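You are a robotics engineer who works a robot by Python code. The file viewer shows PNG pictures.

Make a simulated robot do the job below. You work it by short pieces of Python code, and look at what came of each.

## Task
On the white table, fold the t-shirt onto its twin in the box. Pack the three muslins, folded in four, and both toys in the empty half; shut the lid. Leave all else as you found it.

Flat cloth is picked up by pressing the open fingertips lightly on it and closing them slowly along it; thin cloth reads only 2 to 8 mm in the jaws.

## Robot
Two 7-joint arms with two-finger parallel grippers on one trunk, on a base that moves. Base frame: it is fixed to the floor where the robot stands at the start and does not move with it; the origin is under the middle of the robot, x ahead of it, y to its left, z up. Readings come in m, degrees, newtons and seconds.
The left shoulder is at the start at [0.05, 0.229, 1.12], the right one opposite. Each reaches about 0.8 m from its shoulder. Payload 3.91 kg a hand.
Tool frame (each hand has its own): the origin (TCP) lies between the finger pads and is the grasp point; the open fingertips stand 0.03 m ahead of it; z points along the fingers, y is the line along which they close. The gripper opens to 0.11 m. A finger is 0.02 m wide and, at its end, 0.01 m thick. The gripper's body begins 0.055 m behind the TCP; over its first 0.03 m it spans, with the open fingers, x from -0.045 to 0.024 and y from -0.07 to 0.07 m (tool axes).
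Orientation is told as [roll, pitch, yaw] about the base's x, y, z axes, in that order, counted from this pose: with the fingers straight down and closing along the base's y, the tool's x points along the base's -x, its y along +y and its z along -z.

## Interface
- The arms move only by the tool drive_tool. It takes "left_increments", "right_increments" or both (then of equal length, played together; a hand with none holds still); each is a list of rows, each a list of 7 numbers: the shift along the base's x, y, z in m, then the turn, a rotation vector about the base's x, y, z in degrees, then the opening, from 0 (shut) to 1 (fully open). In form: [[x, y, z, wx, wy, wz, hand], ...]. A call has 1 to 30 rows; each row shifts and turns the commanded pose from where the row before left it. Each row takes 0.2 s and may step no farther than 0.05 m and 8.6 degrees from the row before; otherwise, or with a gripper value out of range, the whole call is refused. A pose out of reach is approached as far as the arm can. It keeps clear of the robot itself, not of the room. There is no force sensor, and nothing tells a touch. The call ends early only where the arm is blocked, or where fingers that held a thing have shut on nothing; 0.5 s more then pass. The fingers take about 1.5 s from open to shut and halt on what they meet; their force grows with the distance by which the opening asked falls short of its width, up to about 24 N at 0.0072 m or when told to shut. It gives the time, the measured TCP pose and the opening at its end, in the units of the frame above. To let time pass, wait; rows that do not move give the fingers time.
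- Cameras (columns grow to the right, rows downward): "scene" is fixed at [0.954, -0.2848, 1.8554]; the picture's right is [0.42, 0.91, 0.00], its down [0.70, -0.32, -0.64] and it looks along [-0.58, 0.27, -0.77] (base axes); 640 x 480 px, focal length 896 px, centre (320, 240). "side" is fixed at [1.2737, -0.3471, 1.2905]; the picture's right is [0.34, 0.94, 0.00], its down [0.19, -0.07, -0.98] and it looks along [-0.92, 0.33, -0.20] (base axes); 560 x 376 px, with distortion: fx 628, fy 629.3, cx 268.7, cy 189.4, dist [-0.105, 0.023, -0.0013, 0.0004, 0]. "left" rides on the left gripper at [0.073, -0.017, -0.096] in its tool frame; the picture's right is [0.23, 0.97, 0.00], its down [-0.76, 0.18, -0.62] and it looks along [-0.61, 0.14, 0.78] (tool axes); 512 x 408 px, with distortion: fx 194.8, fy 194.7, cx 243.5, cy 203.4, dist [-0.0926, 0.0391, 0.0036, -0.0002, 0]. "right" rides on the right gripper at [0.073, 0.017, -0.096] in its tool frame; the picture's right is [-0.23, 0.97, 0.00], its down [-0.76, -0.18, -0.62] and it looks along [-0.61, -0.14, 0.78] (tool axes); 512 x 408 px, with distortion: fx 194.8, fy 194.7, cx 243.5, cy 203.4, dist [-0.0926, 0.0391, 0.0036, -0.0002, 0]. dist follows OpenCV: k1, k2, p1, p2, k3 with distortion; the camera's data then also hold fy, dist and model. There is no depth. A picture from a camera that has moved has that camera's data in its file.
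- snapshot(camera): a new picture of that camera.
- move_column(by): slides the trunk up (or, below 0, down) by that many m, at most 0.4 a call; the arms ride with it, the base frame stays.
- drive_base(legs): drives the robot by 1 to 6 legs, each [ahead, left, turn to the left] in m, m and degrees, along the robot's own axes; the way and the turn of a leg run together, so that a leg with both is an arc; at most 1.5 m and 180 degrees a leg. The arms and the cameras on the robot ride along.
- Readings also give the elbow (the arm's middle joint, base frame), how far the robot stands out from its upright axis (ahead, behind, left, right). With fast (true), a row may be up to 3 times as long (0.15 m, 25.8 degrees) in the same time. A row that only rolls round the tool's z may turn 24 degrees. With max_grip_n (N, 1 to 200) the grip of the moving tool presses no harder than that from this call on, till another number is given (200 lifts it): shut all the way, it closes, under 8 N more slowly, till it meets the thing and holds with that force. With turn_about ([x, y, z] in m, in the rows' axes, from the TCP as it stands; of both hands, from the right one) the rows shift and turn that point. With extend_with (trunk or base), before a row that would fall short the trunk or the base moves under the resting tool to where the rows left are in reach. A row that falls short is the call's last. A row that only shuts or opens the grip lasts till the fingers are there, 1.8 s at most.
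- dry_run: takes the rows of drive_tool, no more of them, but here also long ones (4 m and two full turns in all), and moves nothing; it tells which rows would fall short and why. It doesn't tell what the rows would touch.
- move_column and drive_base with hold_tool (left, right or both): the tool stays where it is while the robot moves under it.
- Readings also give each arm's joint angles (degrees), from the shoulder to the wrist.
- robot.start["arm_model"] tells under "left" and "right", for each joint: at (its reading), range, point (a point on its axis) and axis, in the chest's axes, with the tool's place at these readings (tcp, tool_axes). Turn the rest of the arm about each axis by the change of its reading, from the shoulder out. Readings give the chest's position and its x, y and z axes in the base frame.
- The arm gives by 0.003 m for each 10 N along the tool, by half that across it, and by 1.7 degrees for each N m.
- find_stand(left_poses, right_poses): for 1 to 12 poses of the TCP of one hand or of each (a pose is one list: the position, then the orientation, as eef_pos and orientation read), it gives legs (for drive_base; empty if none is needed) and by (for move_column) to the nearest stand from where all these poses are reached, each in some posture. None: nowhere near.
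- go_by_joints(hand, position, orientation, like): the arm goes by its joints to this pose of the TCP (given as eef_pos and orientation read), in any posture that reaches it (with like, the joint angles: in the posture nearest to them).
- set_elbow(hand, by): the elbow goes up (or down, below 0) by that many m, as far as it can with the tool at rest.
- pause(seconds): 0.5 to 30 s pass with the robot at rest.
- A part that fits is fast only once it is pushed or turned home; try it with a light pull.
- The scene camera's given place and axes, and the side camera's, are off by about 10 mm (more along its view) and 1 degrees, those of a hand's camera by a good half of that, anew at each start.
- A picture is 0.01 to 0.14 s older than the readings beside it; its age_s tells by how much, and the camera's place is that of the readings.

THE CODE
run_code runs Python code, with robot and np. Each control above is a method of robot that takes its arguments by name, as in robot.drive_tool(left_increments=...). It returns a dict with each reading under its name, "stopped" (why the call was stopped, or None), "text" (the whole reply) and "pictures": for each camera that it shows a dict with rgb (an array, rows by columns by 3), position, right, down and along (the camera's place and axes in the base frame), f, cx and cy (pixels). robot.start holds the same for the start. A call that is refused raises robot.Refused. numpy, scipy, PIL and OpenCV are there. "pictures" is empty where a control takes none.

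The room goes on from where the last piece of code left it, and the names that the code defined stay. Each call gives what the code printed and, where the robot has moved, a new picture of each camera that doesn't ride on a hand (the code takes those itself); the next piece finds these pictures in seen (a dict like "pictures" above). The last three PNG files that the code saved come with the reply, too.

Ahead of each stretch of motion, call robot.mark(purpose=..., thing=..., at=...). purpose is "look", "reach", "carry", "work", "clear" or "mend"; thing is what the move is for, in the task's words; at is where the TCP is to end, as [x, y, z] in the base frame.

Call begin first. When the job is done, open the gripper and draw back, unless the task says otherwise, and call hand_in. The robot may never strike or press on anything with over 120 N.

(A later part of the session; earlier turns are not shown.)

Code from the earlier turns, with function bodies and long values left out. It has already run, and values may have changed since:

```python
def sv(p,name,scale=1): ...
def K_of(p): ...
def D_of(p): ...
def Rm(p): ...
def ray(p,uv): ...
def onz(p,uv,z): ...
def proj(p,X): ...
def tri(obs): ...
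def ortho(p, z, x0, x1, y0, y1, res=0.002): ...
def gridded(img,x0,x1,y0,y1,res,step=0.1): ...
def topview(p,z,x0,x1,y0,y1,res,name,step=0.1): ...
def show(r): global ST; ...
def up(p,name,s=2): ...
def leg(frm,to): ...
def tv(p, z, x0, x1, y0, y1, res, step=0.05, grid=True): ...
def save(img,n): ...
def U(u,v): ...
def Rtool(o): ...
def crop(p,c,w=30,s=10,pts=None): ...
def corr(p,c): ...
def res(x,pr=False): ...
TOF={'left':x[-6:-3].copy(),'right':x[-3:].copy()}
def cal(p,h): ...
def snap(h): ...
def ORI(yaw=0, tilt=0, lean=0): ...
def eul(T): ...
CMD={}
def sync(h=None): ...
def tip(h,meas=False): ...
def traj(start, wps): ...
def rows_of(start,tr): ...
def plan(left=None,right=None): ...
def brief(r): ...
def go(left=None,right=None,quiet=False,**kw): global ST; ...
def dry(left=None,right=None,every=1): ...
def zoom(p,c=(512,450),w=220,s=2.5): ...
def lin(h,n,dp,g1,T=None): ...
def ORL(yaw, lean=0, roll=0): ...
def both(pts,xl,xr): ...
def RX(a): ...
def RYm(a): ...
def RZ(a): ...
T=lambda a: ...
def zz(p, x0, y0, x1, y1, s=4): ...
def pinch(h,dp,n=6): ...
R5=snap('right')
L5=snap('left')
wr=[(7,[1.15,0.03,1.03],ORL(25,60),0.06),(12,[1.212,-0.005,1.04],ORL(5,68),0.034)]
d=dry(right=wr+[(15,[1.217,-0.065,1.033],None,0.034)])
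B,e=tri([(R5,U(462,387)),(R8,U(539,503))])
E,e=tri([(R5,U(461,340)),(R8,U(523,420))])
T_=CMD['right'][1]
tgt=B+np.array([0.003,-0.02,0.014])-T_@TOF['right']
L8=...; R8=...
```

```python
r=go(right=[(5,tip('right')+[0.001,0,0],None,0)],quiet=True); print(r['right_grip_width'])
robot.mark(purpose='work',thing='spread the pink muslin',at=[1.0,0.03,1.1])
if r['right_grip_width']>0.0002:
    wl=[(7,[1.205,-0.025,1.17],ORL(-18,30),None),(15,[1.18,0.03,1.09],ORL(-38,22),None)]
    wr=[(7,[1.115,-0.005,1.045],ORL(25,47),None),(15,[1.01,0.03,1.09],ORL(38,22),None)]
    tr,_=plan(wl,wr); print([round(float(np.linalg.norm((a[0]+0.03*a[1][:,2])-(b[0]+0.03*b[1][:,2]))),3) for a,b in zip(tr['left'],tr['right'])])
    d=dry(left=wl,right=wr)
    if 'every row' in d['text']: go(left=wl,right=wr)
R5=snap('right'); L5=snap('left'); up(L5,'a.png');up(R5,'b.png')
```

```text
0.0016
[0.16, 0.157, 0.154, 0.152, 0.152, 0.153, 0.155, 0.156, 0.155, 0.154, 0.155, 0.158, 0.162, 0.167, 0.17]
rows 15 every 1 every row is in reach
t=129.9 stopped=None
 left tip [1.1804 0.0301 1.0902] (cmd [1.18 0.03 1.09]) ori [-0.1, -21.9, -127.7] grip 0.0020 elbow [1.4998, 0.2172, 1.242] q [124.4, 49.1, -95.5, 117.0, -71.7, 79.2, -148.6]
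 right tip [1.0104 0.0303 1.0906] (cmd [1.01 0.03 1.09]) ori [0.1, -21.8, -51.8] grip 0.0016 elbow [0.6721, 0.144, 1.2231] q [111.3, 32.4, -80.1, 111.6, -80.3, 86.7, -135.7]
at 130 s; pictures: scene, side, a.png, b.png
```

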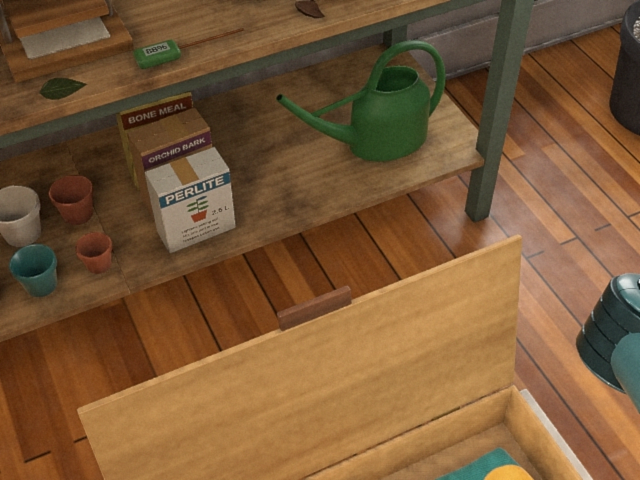

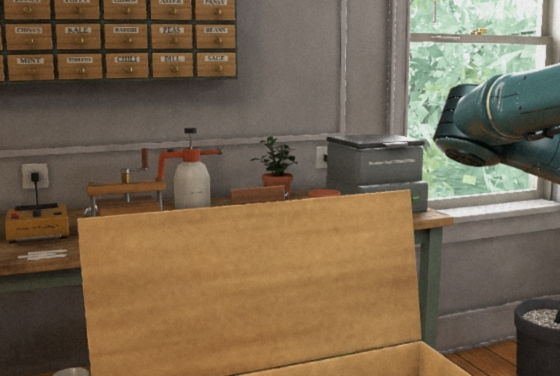

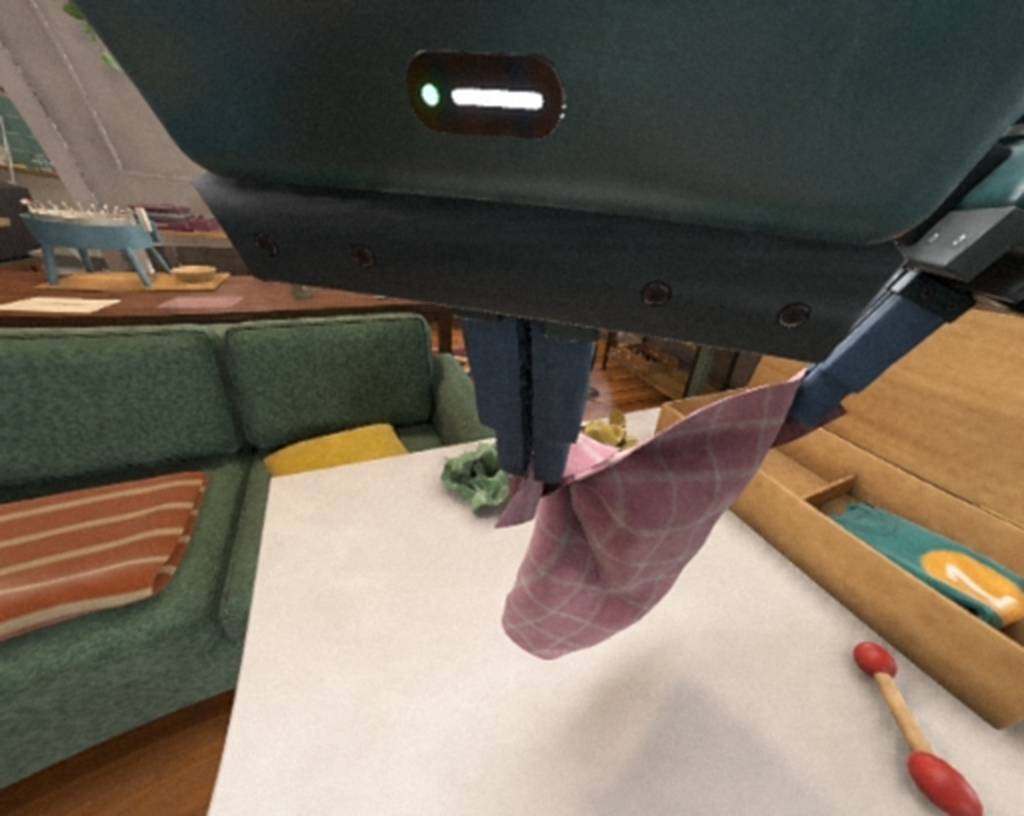

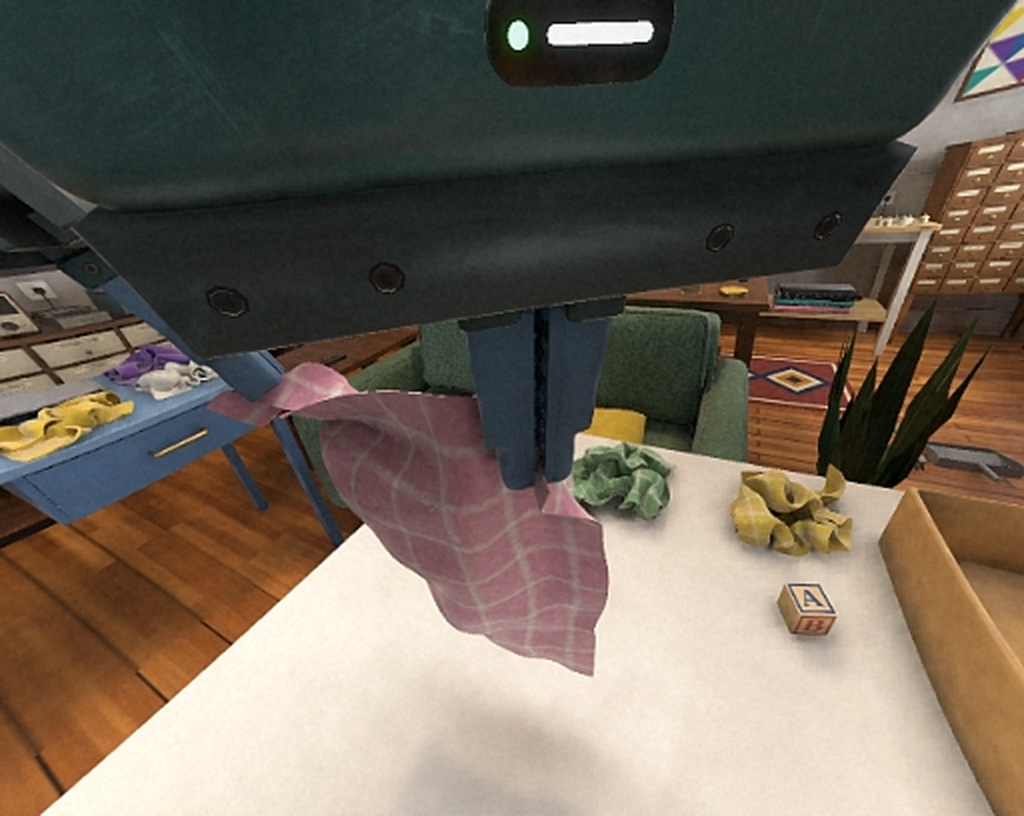

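```python
wl=[(8,[1.19,0.12,1.06],ORL(8,8),None)]; wr=[(8,[1.015,0.12,1.06],ORL(45,22),None)]
d=dry(left=wl,right=wr)
if 'every row' in d['text']: go(left=wl,right=wr)
R5=snap('right'); L5=snap('left'); up(L5,'a.png');up(R5,'b.png')
```

```text
rows 8 every 1 every row is in reach
t=134.5 stopped=None
 left tip [1.1892 0.1202 1.0598] (cmd [1.19 0.12 1.06]) ori [0.1, -8.1, -82.0] grip 0.0020 elbow [1.4768, 0.2229, 1.2829] q [133.9, 43.1, -102.3, 127.1, -61.8, 86.4, -92.2]
 right tip [1.0147 0.1198 1.0602] (cmd [1.015 0.12  1.06 ]) ori [0.0, -22.0, -44.9] grip 0.0016 elbow [0.6599, 0.1511, 1.221] q [111.4, 34.8, -78.1, 129.8, -78.6, 83.3, -126.4]
at 135 s; pictures: scene, side, a.png, b.png
```

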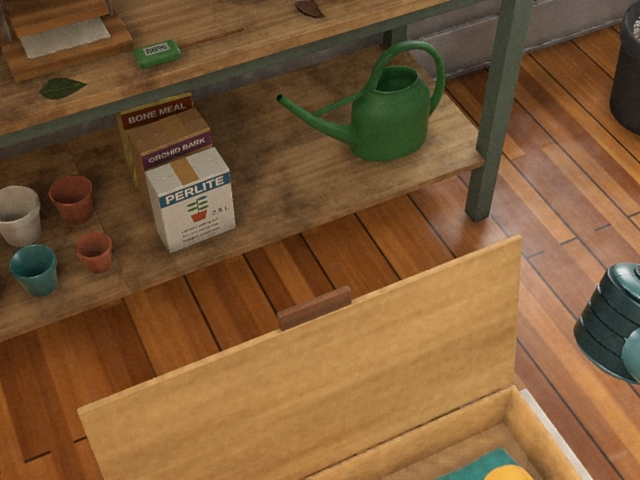

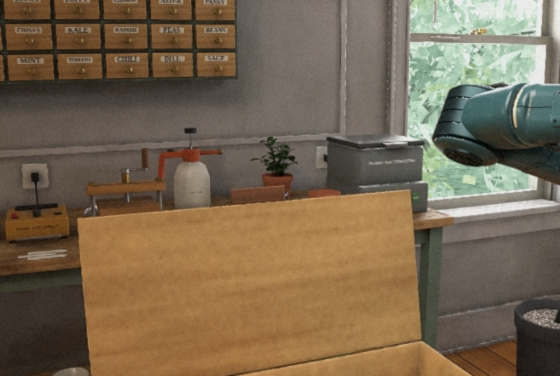

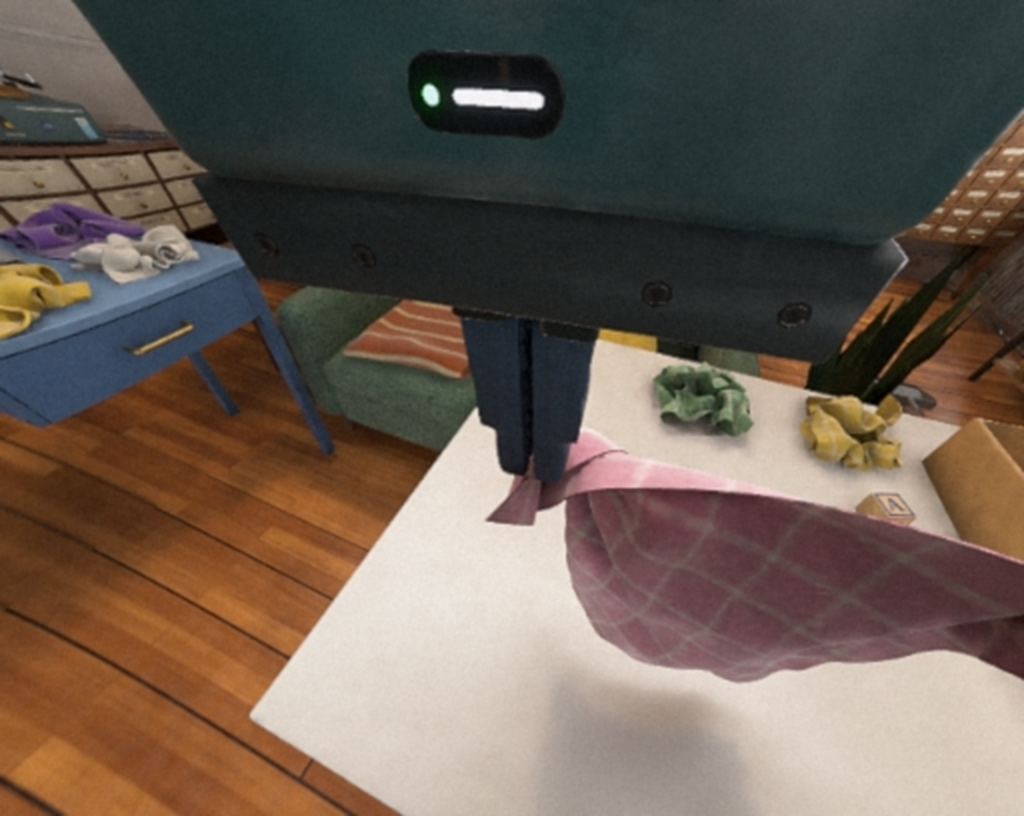

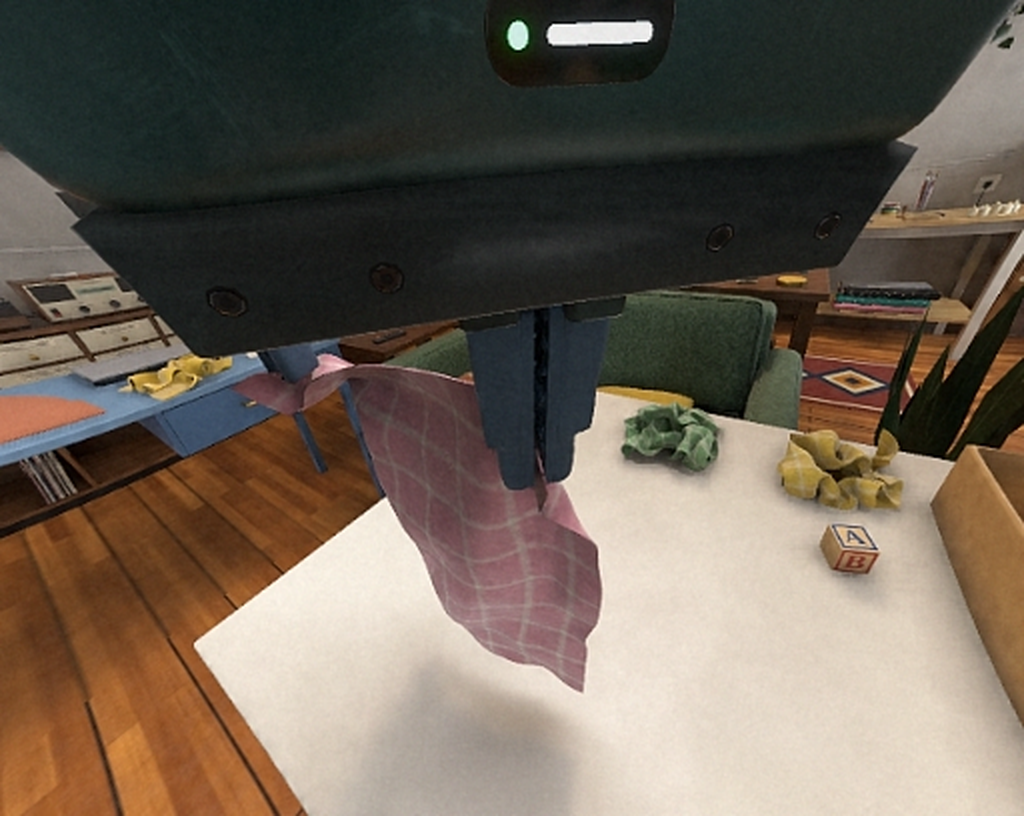

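```python
for z in (0.80,0.82,0.84): print(z,onz(R5,U(583,690),z).round(3),onz(R5,U(470,635),z).round(3),onz(L5,U(740,681),z).round(3),onz(L5,U(630,655),z).round(3))
wl=[(9,[1.203,0.12,1.06],ORL(65,0),None)]
d=dry(left=wl)
if 'every row' in d['text']: go(left=wl)
R5=snap('right'); L5=snap('left'); up(L5,'a.png');up(R5,'b.png')
```

```text
0.8 [1.015 0.084 0.8  ] [1.124 0.095 0.8  ] [1.008 0.081 0.8  ] [1.101 0.093 0.8  ]
0.82 [1.011 0.091 0.82 ] [1.114 0.101 0.82 ] [1.016 0.088 0.82 ] [1.104 0.1   0.82 ]
0.84 [1.007 0.099 0.84 ] [1.104 0.108 0.84 ] [1.024 0.095 0.84 ] [1.107 0.106 0.84 ]
rows 9 every 1 every row is in reach
t=139.1 stopped=None
 left tip [1.2033 0.1195 1.0603] (cmd [1.203 0.12  1.06 ]) ori [0.2, 0.1, -24.8] grip 0.0020 elbow [1.4799, 0.2351, 1.2921] q [138.2, 43.8, -110.9, 122.2, -53.8, 85.5, -44.5]
 right tip [1.015  0.1194 1.0601] (cmd [1.015 0.12  1.06 ]) ori [0.0, -22.0, -44.9] grip 0.0016 elbow [0.6599, 0.1511, 1.221] q [111.3, 34.8, -78.2, 129.8, -78.7, 83.3, -126.4]
at 139 s; pictures: scene, side, a.png, b.png
```

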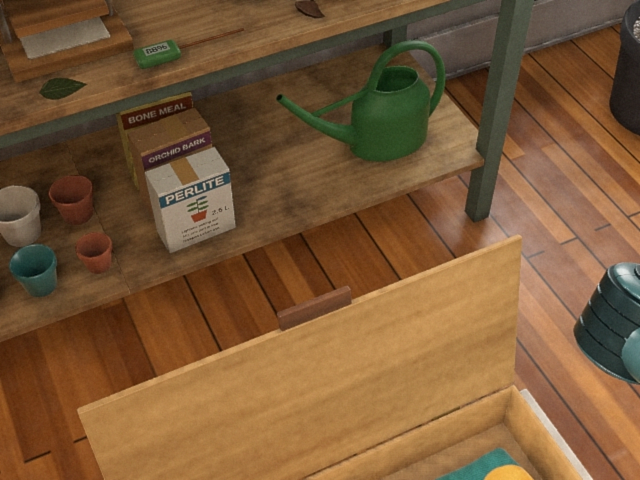

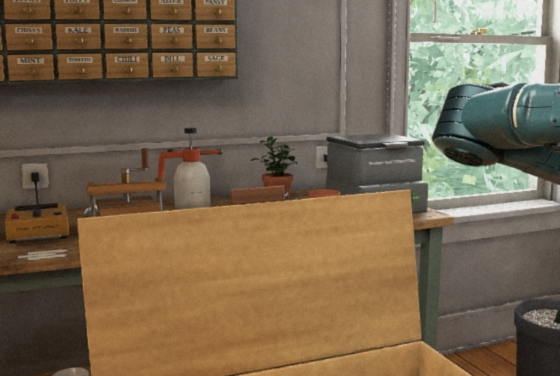

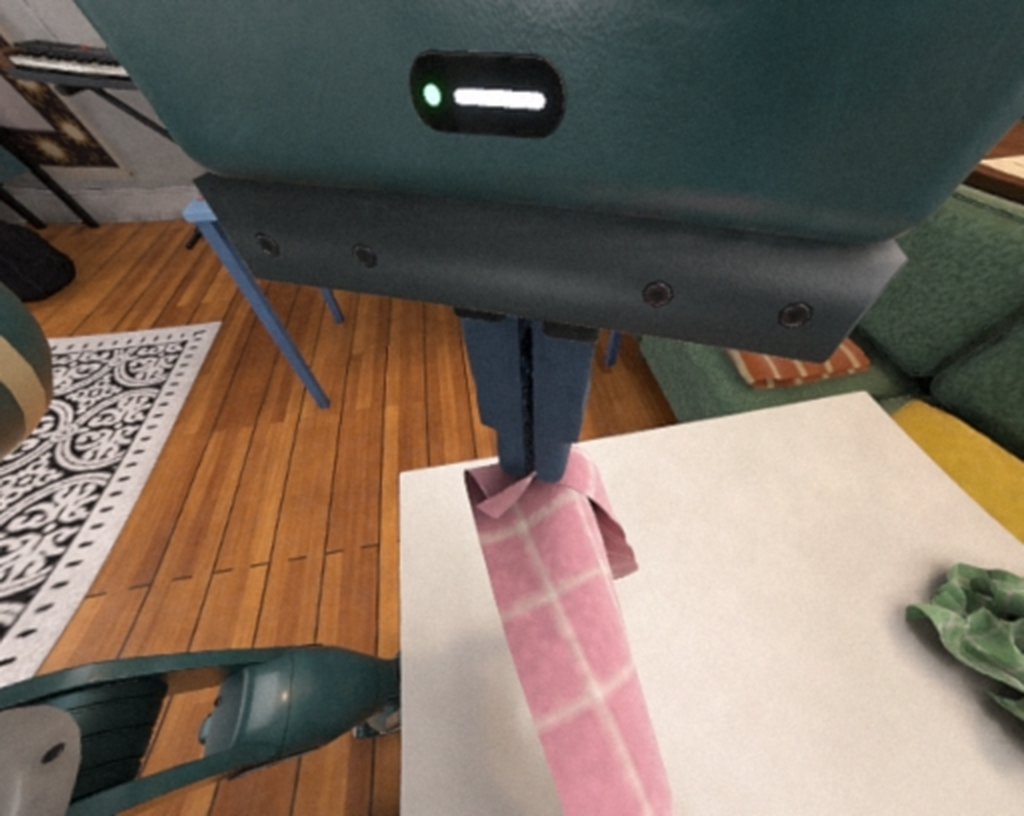

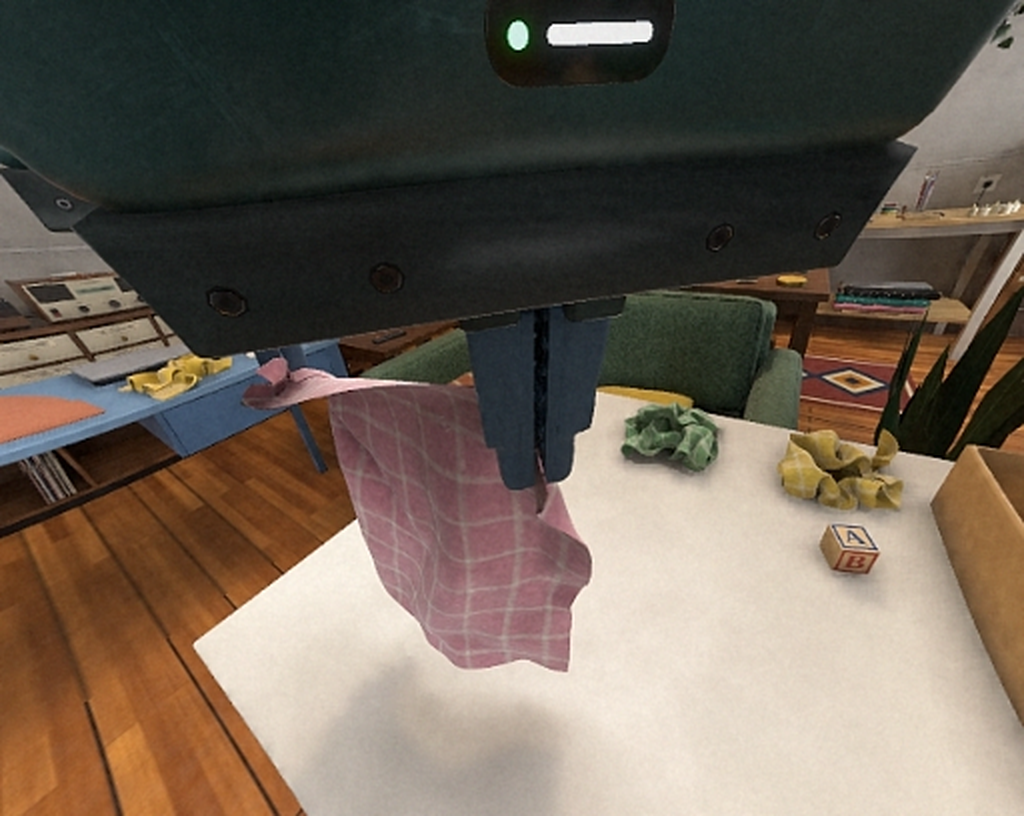

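```python
for z in (0.81,0.83,0.85): print(z,onz(L5,U(636,567),z).round(3),onz(R5,U(568,671),z).round(3))
def two(pts,xl,xr):
    return ([(t,[xl,y,z-0.002],TL,g) for t,y,z,TL,TR,g in pts],[(t,[xr,y,z+0.002],TR,g) for t,y,z,TL,TR,g in pts])
wl,wr=two([(8,-0.10,1.07,ORL(55,5),ORL(38,22),None),(11,-0.105,1.035,ORL(50,5),ORL(38,22),None),(15,-0.045,0.985,ORL(45,8),ORL(40,22),None),(20,0.05,0.895,ORL(35,10),ORL(42,22),None),(26,0.16,0.812,ORL(25,10),ORL(45,22),None)],1.203,1.015)
d=dry(left=wl,right=wr)
if 'every row' in d['text']: go(left=wl,right=wr)
R5=snap('right'); L5=snap('left'); up(L5,'a.png');up(R5,'b.png')
save(np.hstack([tv(L5,0.781,0.92,1.32,-0.18,0.24,0.0006,0.02),tv(R5,0.781,0.92,1.32,-0.18,0.24,0.0006,0.02)]),'c.png')
```

```text
0.81 [1.213 0.019 0.81 ] [1.03  0.081 0.81 ]
0.83 [1.209 0.026 0.83 ] [1.025 0.088 0.83 ]
0.85 [1.204 0.032 0.85 ] [1.02  0.096 0.85 ]
rows 26 every 1 every row is in reach
t=146.4 stopped=None
 left tip [1.2022 0.1607 0.8096] (cmd [1.203 0.16  0.81 ]) ori [0.0, -10.2, -65.1] grip 0.0020 elbow [1.4388, 0.1383, 1.1792] q [105.4, 33.7, -130.1, 141.0, -115.2, 67.6, -44.4]
 right tip [1.0145 0.1602 0.8143] (cmd [1.015 0.16  0.814]) ori [0.0, -22.0, -45.1] grip 0.0016 elbow [0.6731, 0.1288, 1.065] q [79.7, 32.0, -107.4, 140.0, -134.1, 74.2, -109.7]
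at 147 s; pictures: scene, side, a.png, b.png, c.png
```

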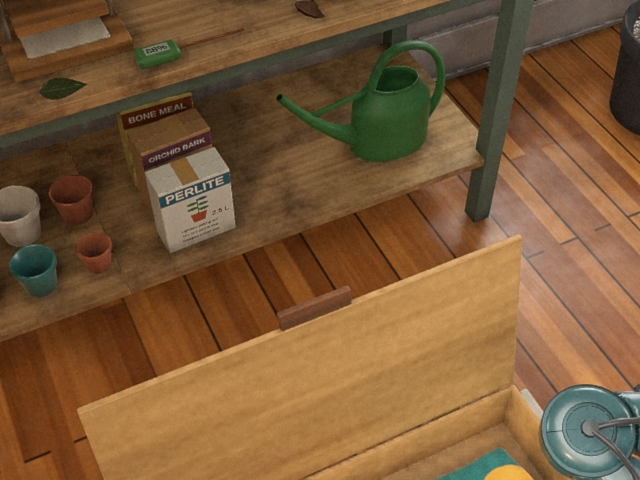

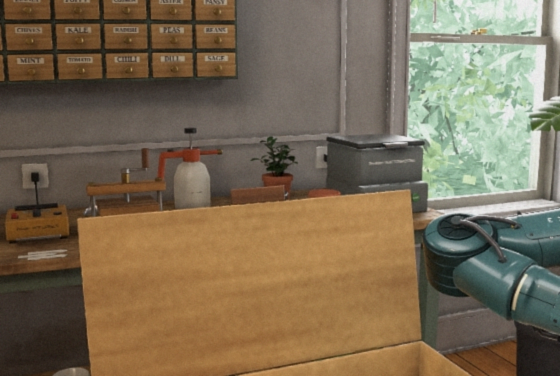

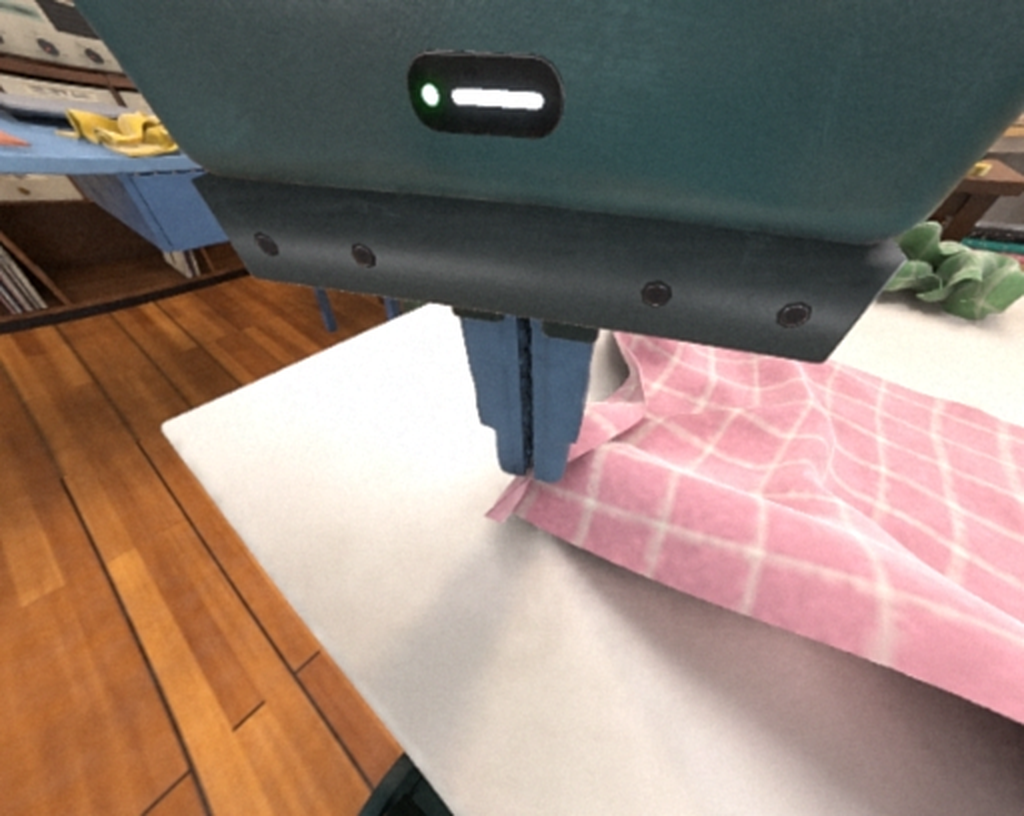

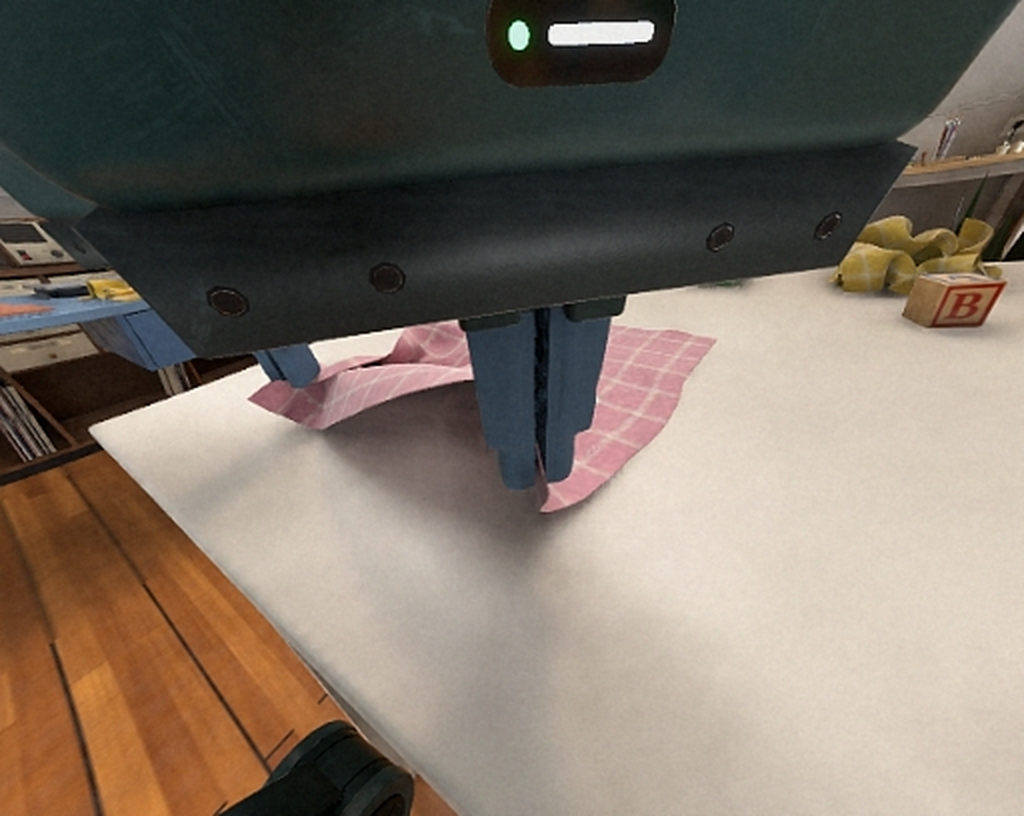

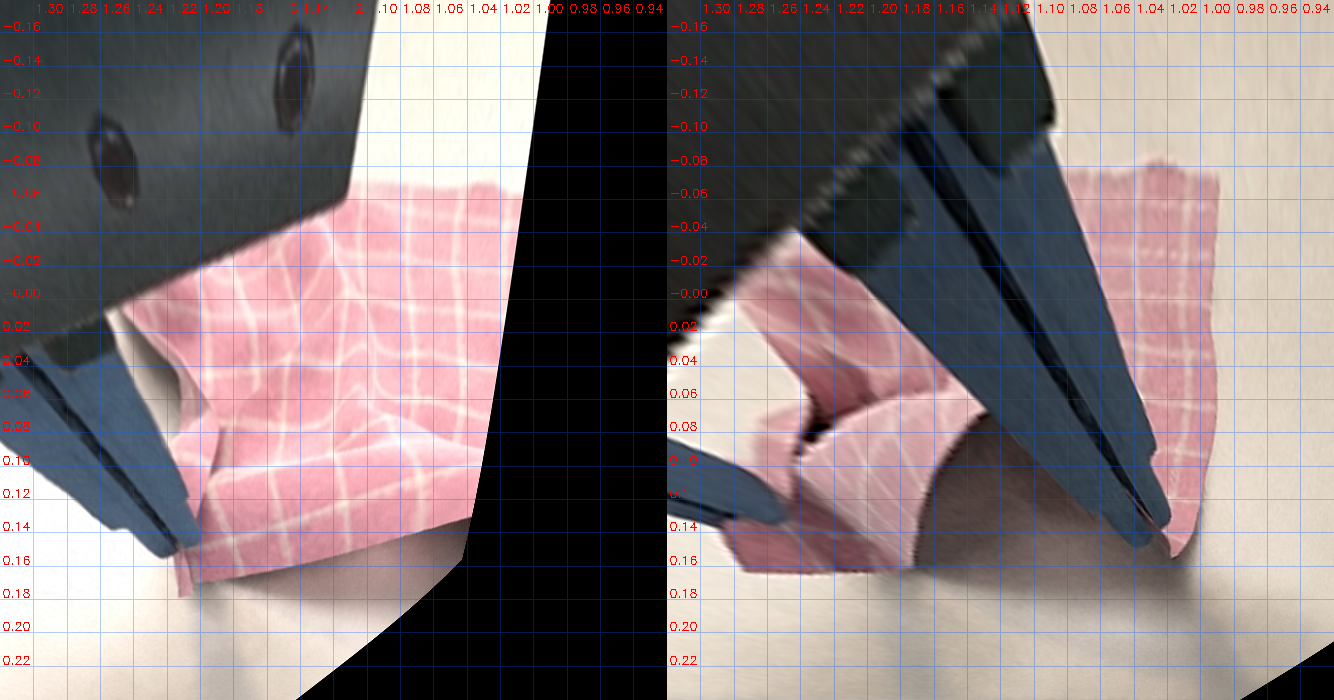

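```python
robot.mark(purpose='work',thing='fold the pink muslin in half',at=[1.0,-0.05,0.83])
wl,wr=two([(4,0.135,0.855,ORL(22,6),ORL(40,15),None),(9,0.06,0.885,ORL(15,0),ORL(30,5),None)],1.198,1.008)
d=dry(left=wl,right=wr)
if 'every row' in d['text']: go(left=wl,right=wr)
R5=snap('right'); L5=snap('left'); up(L5,'a.png');up(R5,'b.png')
save(np.hstack([tv(L5,0.781,0.92,1.32,-0.18,0.24,0.0006,0.02),tv(R5,0.781,0.92,1.32,-0.18,0.24,0.0006,0.02)]),'c.png')
```

```text
rows 9 every 1 every row is in reach
t=148.9 stopped=None
 left tip [1.1977 0.0602 0.8828] (cmd [1.198 0.06  0.883]) ori [-0.1, -0.3, -75.0] grip 0.0020 elbow [1.4591, 0.1619, 1.2121] q [113.4, 38.6, -120.8, 118.4, -81.0, 68.0, -91.9]
 right tip [1.0074 0.0595 0.8875] (cmd [1.008 0.06  0.887]) ori [0.1, -5.2, -59.8] grip 0.0016 elbow [0.699, 0.1111, 1.126] q [91.4, 26.8, -94.2, 113.9, -94.7, 83.3, -122.6]
at 149 s; pictures: scene, side, a.png, b.png, c.png
```

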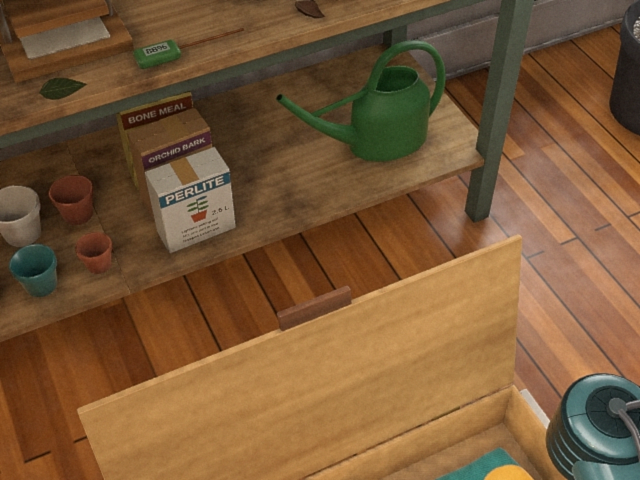

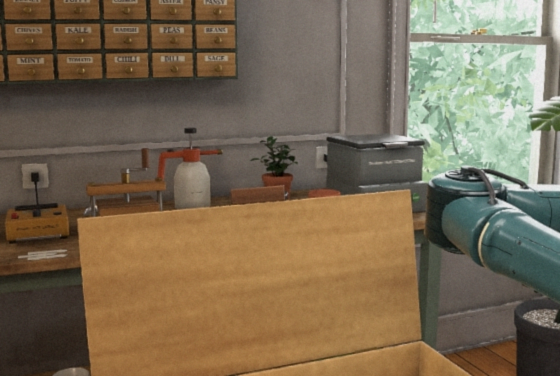

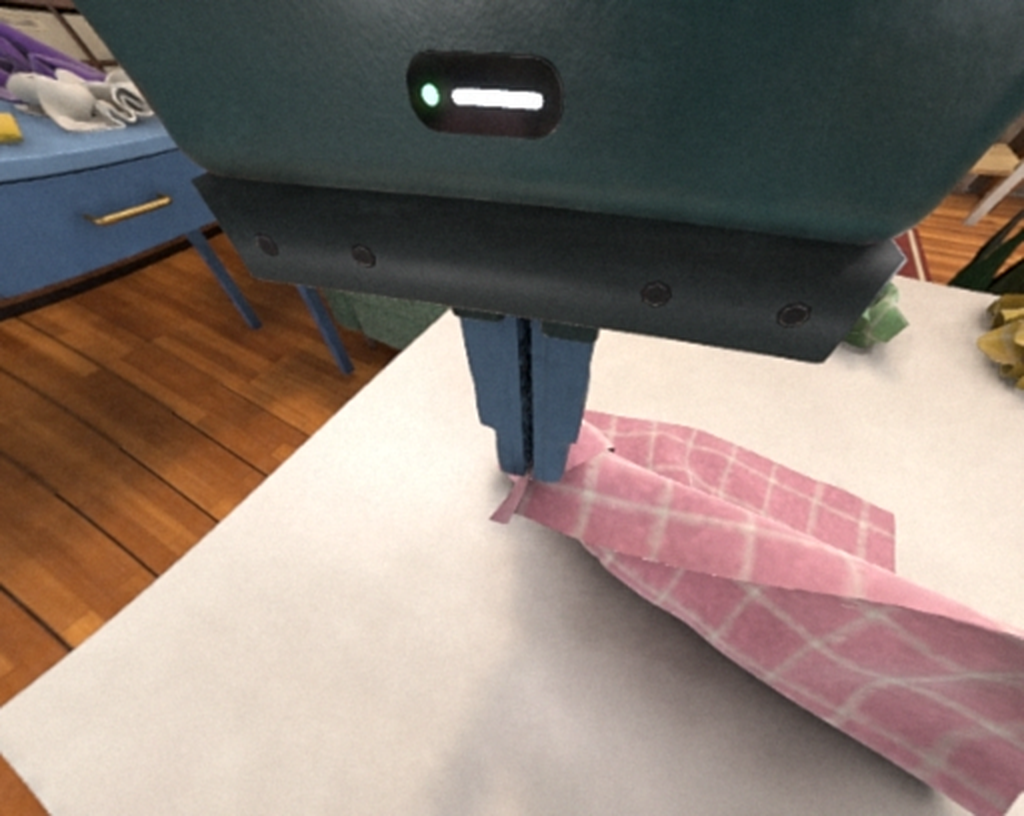

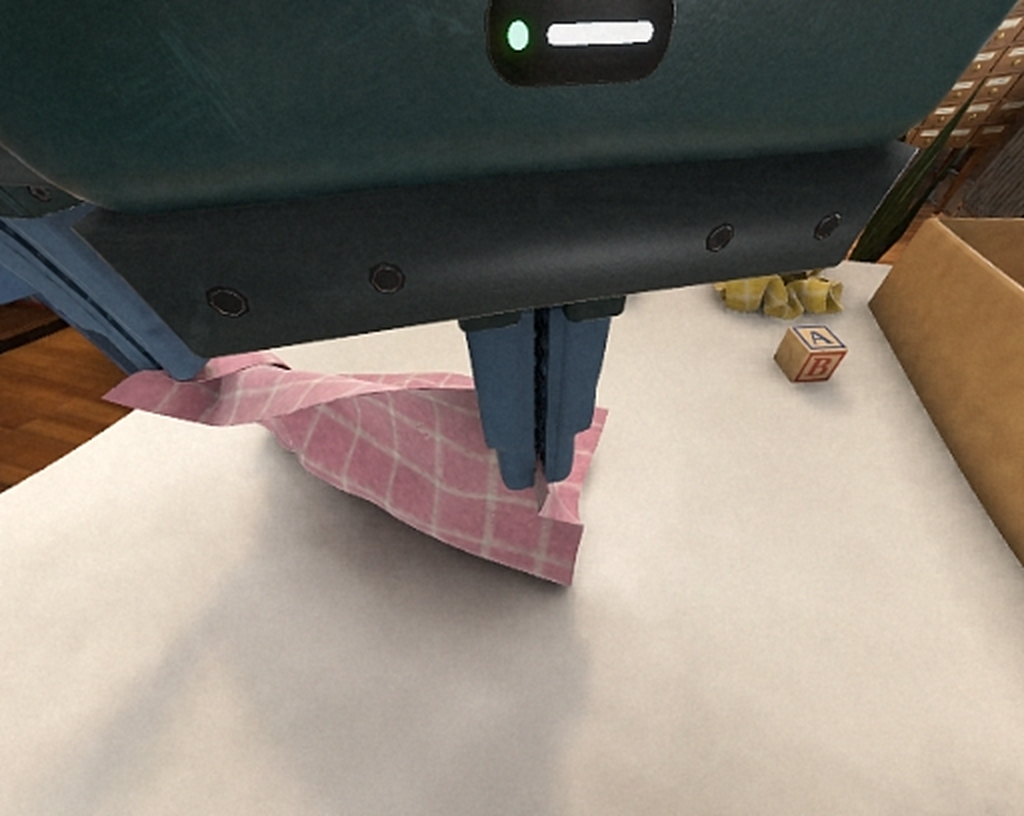

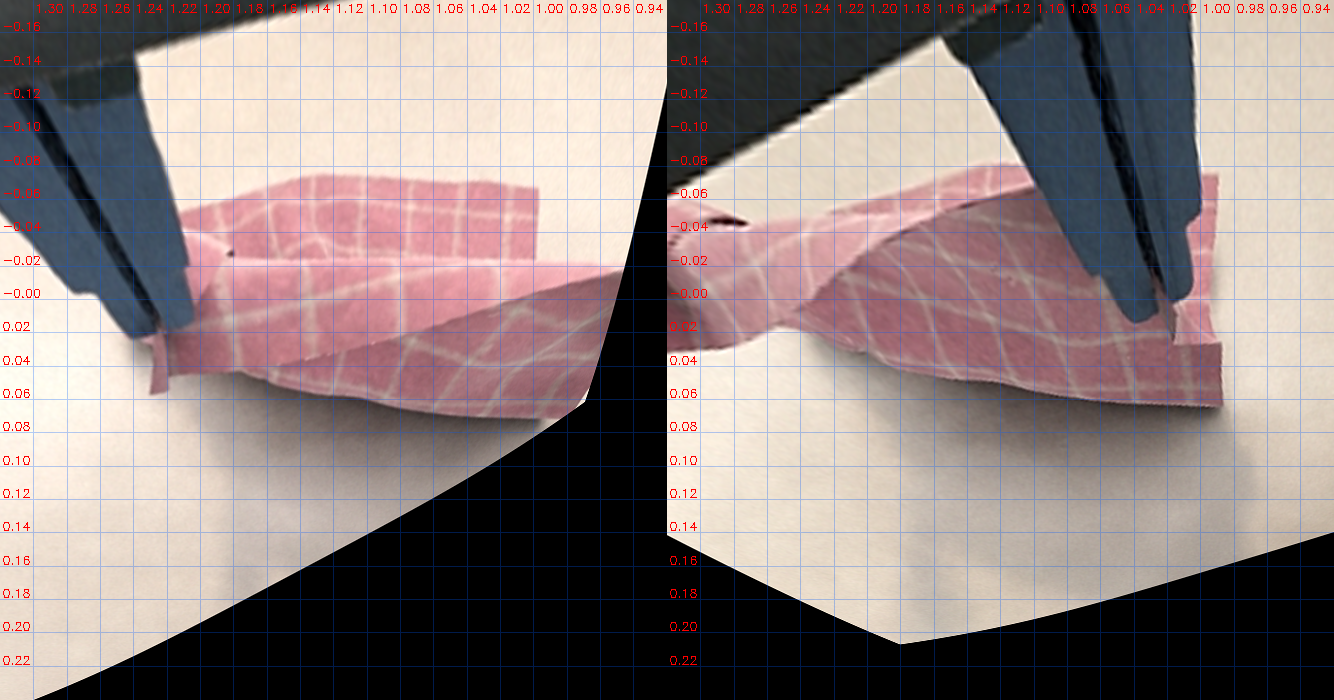

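```python
save(np.vstack([zz(L5,440,380,780,600,3.5),zz(R5,90,330,430,520,3.5)]),'a.png')
```

```text
at 149 s; pictures: a.png
```

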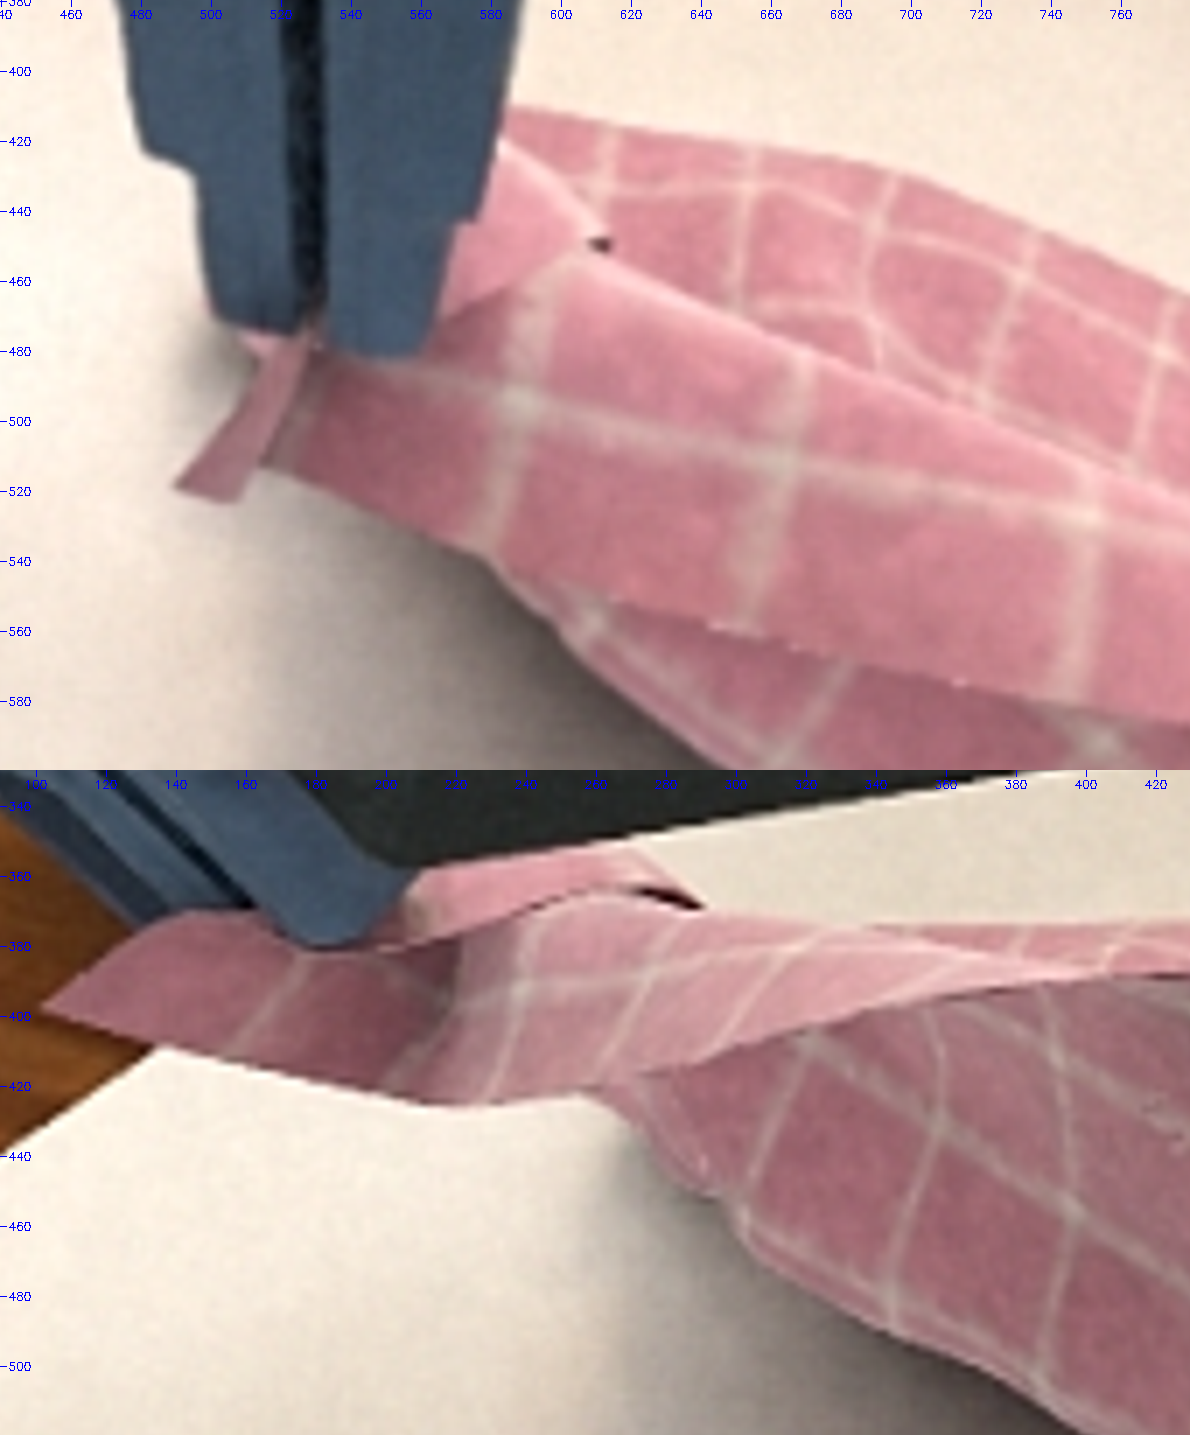

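```python
wl,wr=two([(9,0.0,0.86,ORL(-40,5),ORL(30,0),None)],1.194,1.004)
d=dry(left=wl,right=wr)
if 'every row' in d['text']: go(left=wl,right=wr)
R5=snap('right'); L5=snap('left'); up(L5,'a.png');up(R5,'b.png')
save(np.hstack([tv(L5,0.781,0.92,1.32,-0.18,0.24,0.0006,0.02),tv(R5,0.781,0.92,1.32,-0.18,0.24,0.0006,0.02)]),'c.png')
```

```text
rows 9 every 1 every row is in reach
t=151.3 stopped=None
 left tip [1.1938e+00 1.0000e-04 8.5730e-01] (cmd [1.194 0.    0.858]) ori [0.1, -5.1, -129.9] grip 0.0020 elbow [1.4542, 0.1491, 1.1822] q [106.3, 37.5, -118.4, 107.8, -85.2, 64.3, -153.3]
 right tip [ 1.0039e+00 -6.0000e-04  8.6250e-01] (cmd [1.004 0.    0.862]) ori [-0.1, -0.2, -59.7] grip 0.0016 elbow [0.723, 0.1019, 1.1121] q [88.9, 22.2, -95.2, 95.8, -91.8, 84.4, -136.4]
at 151 s; pictures: scene, side, a.png, b.png, c.png
```

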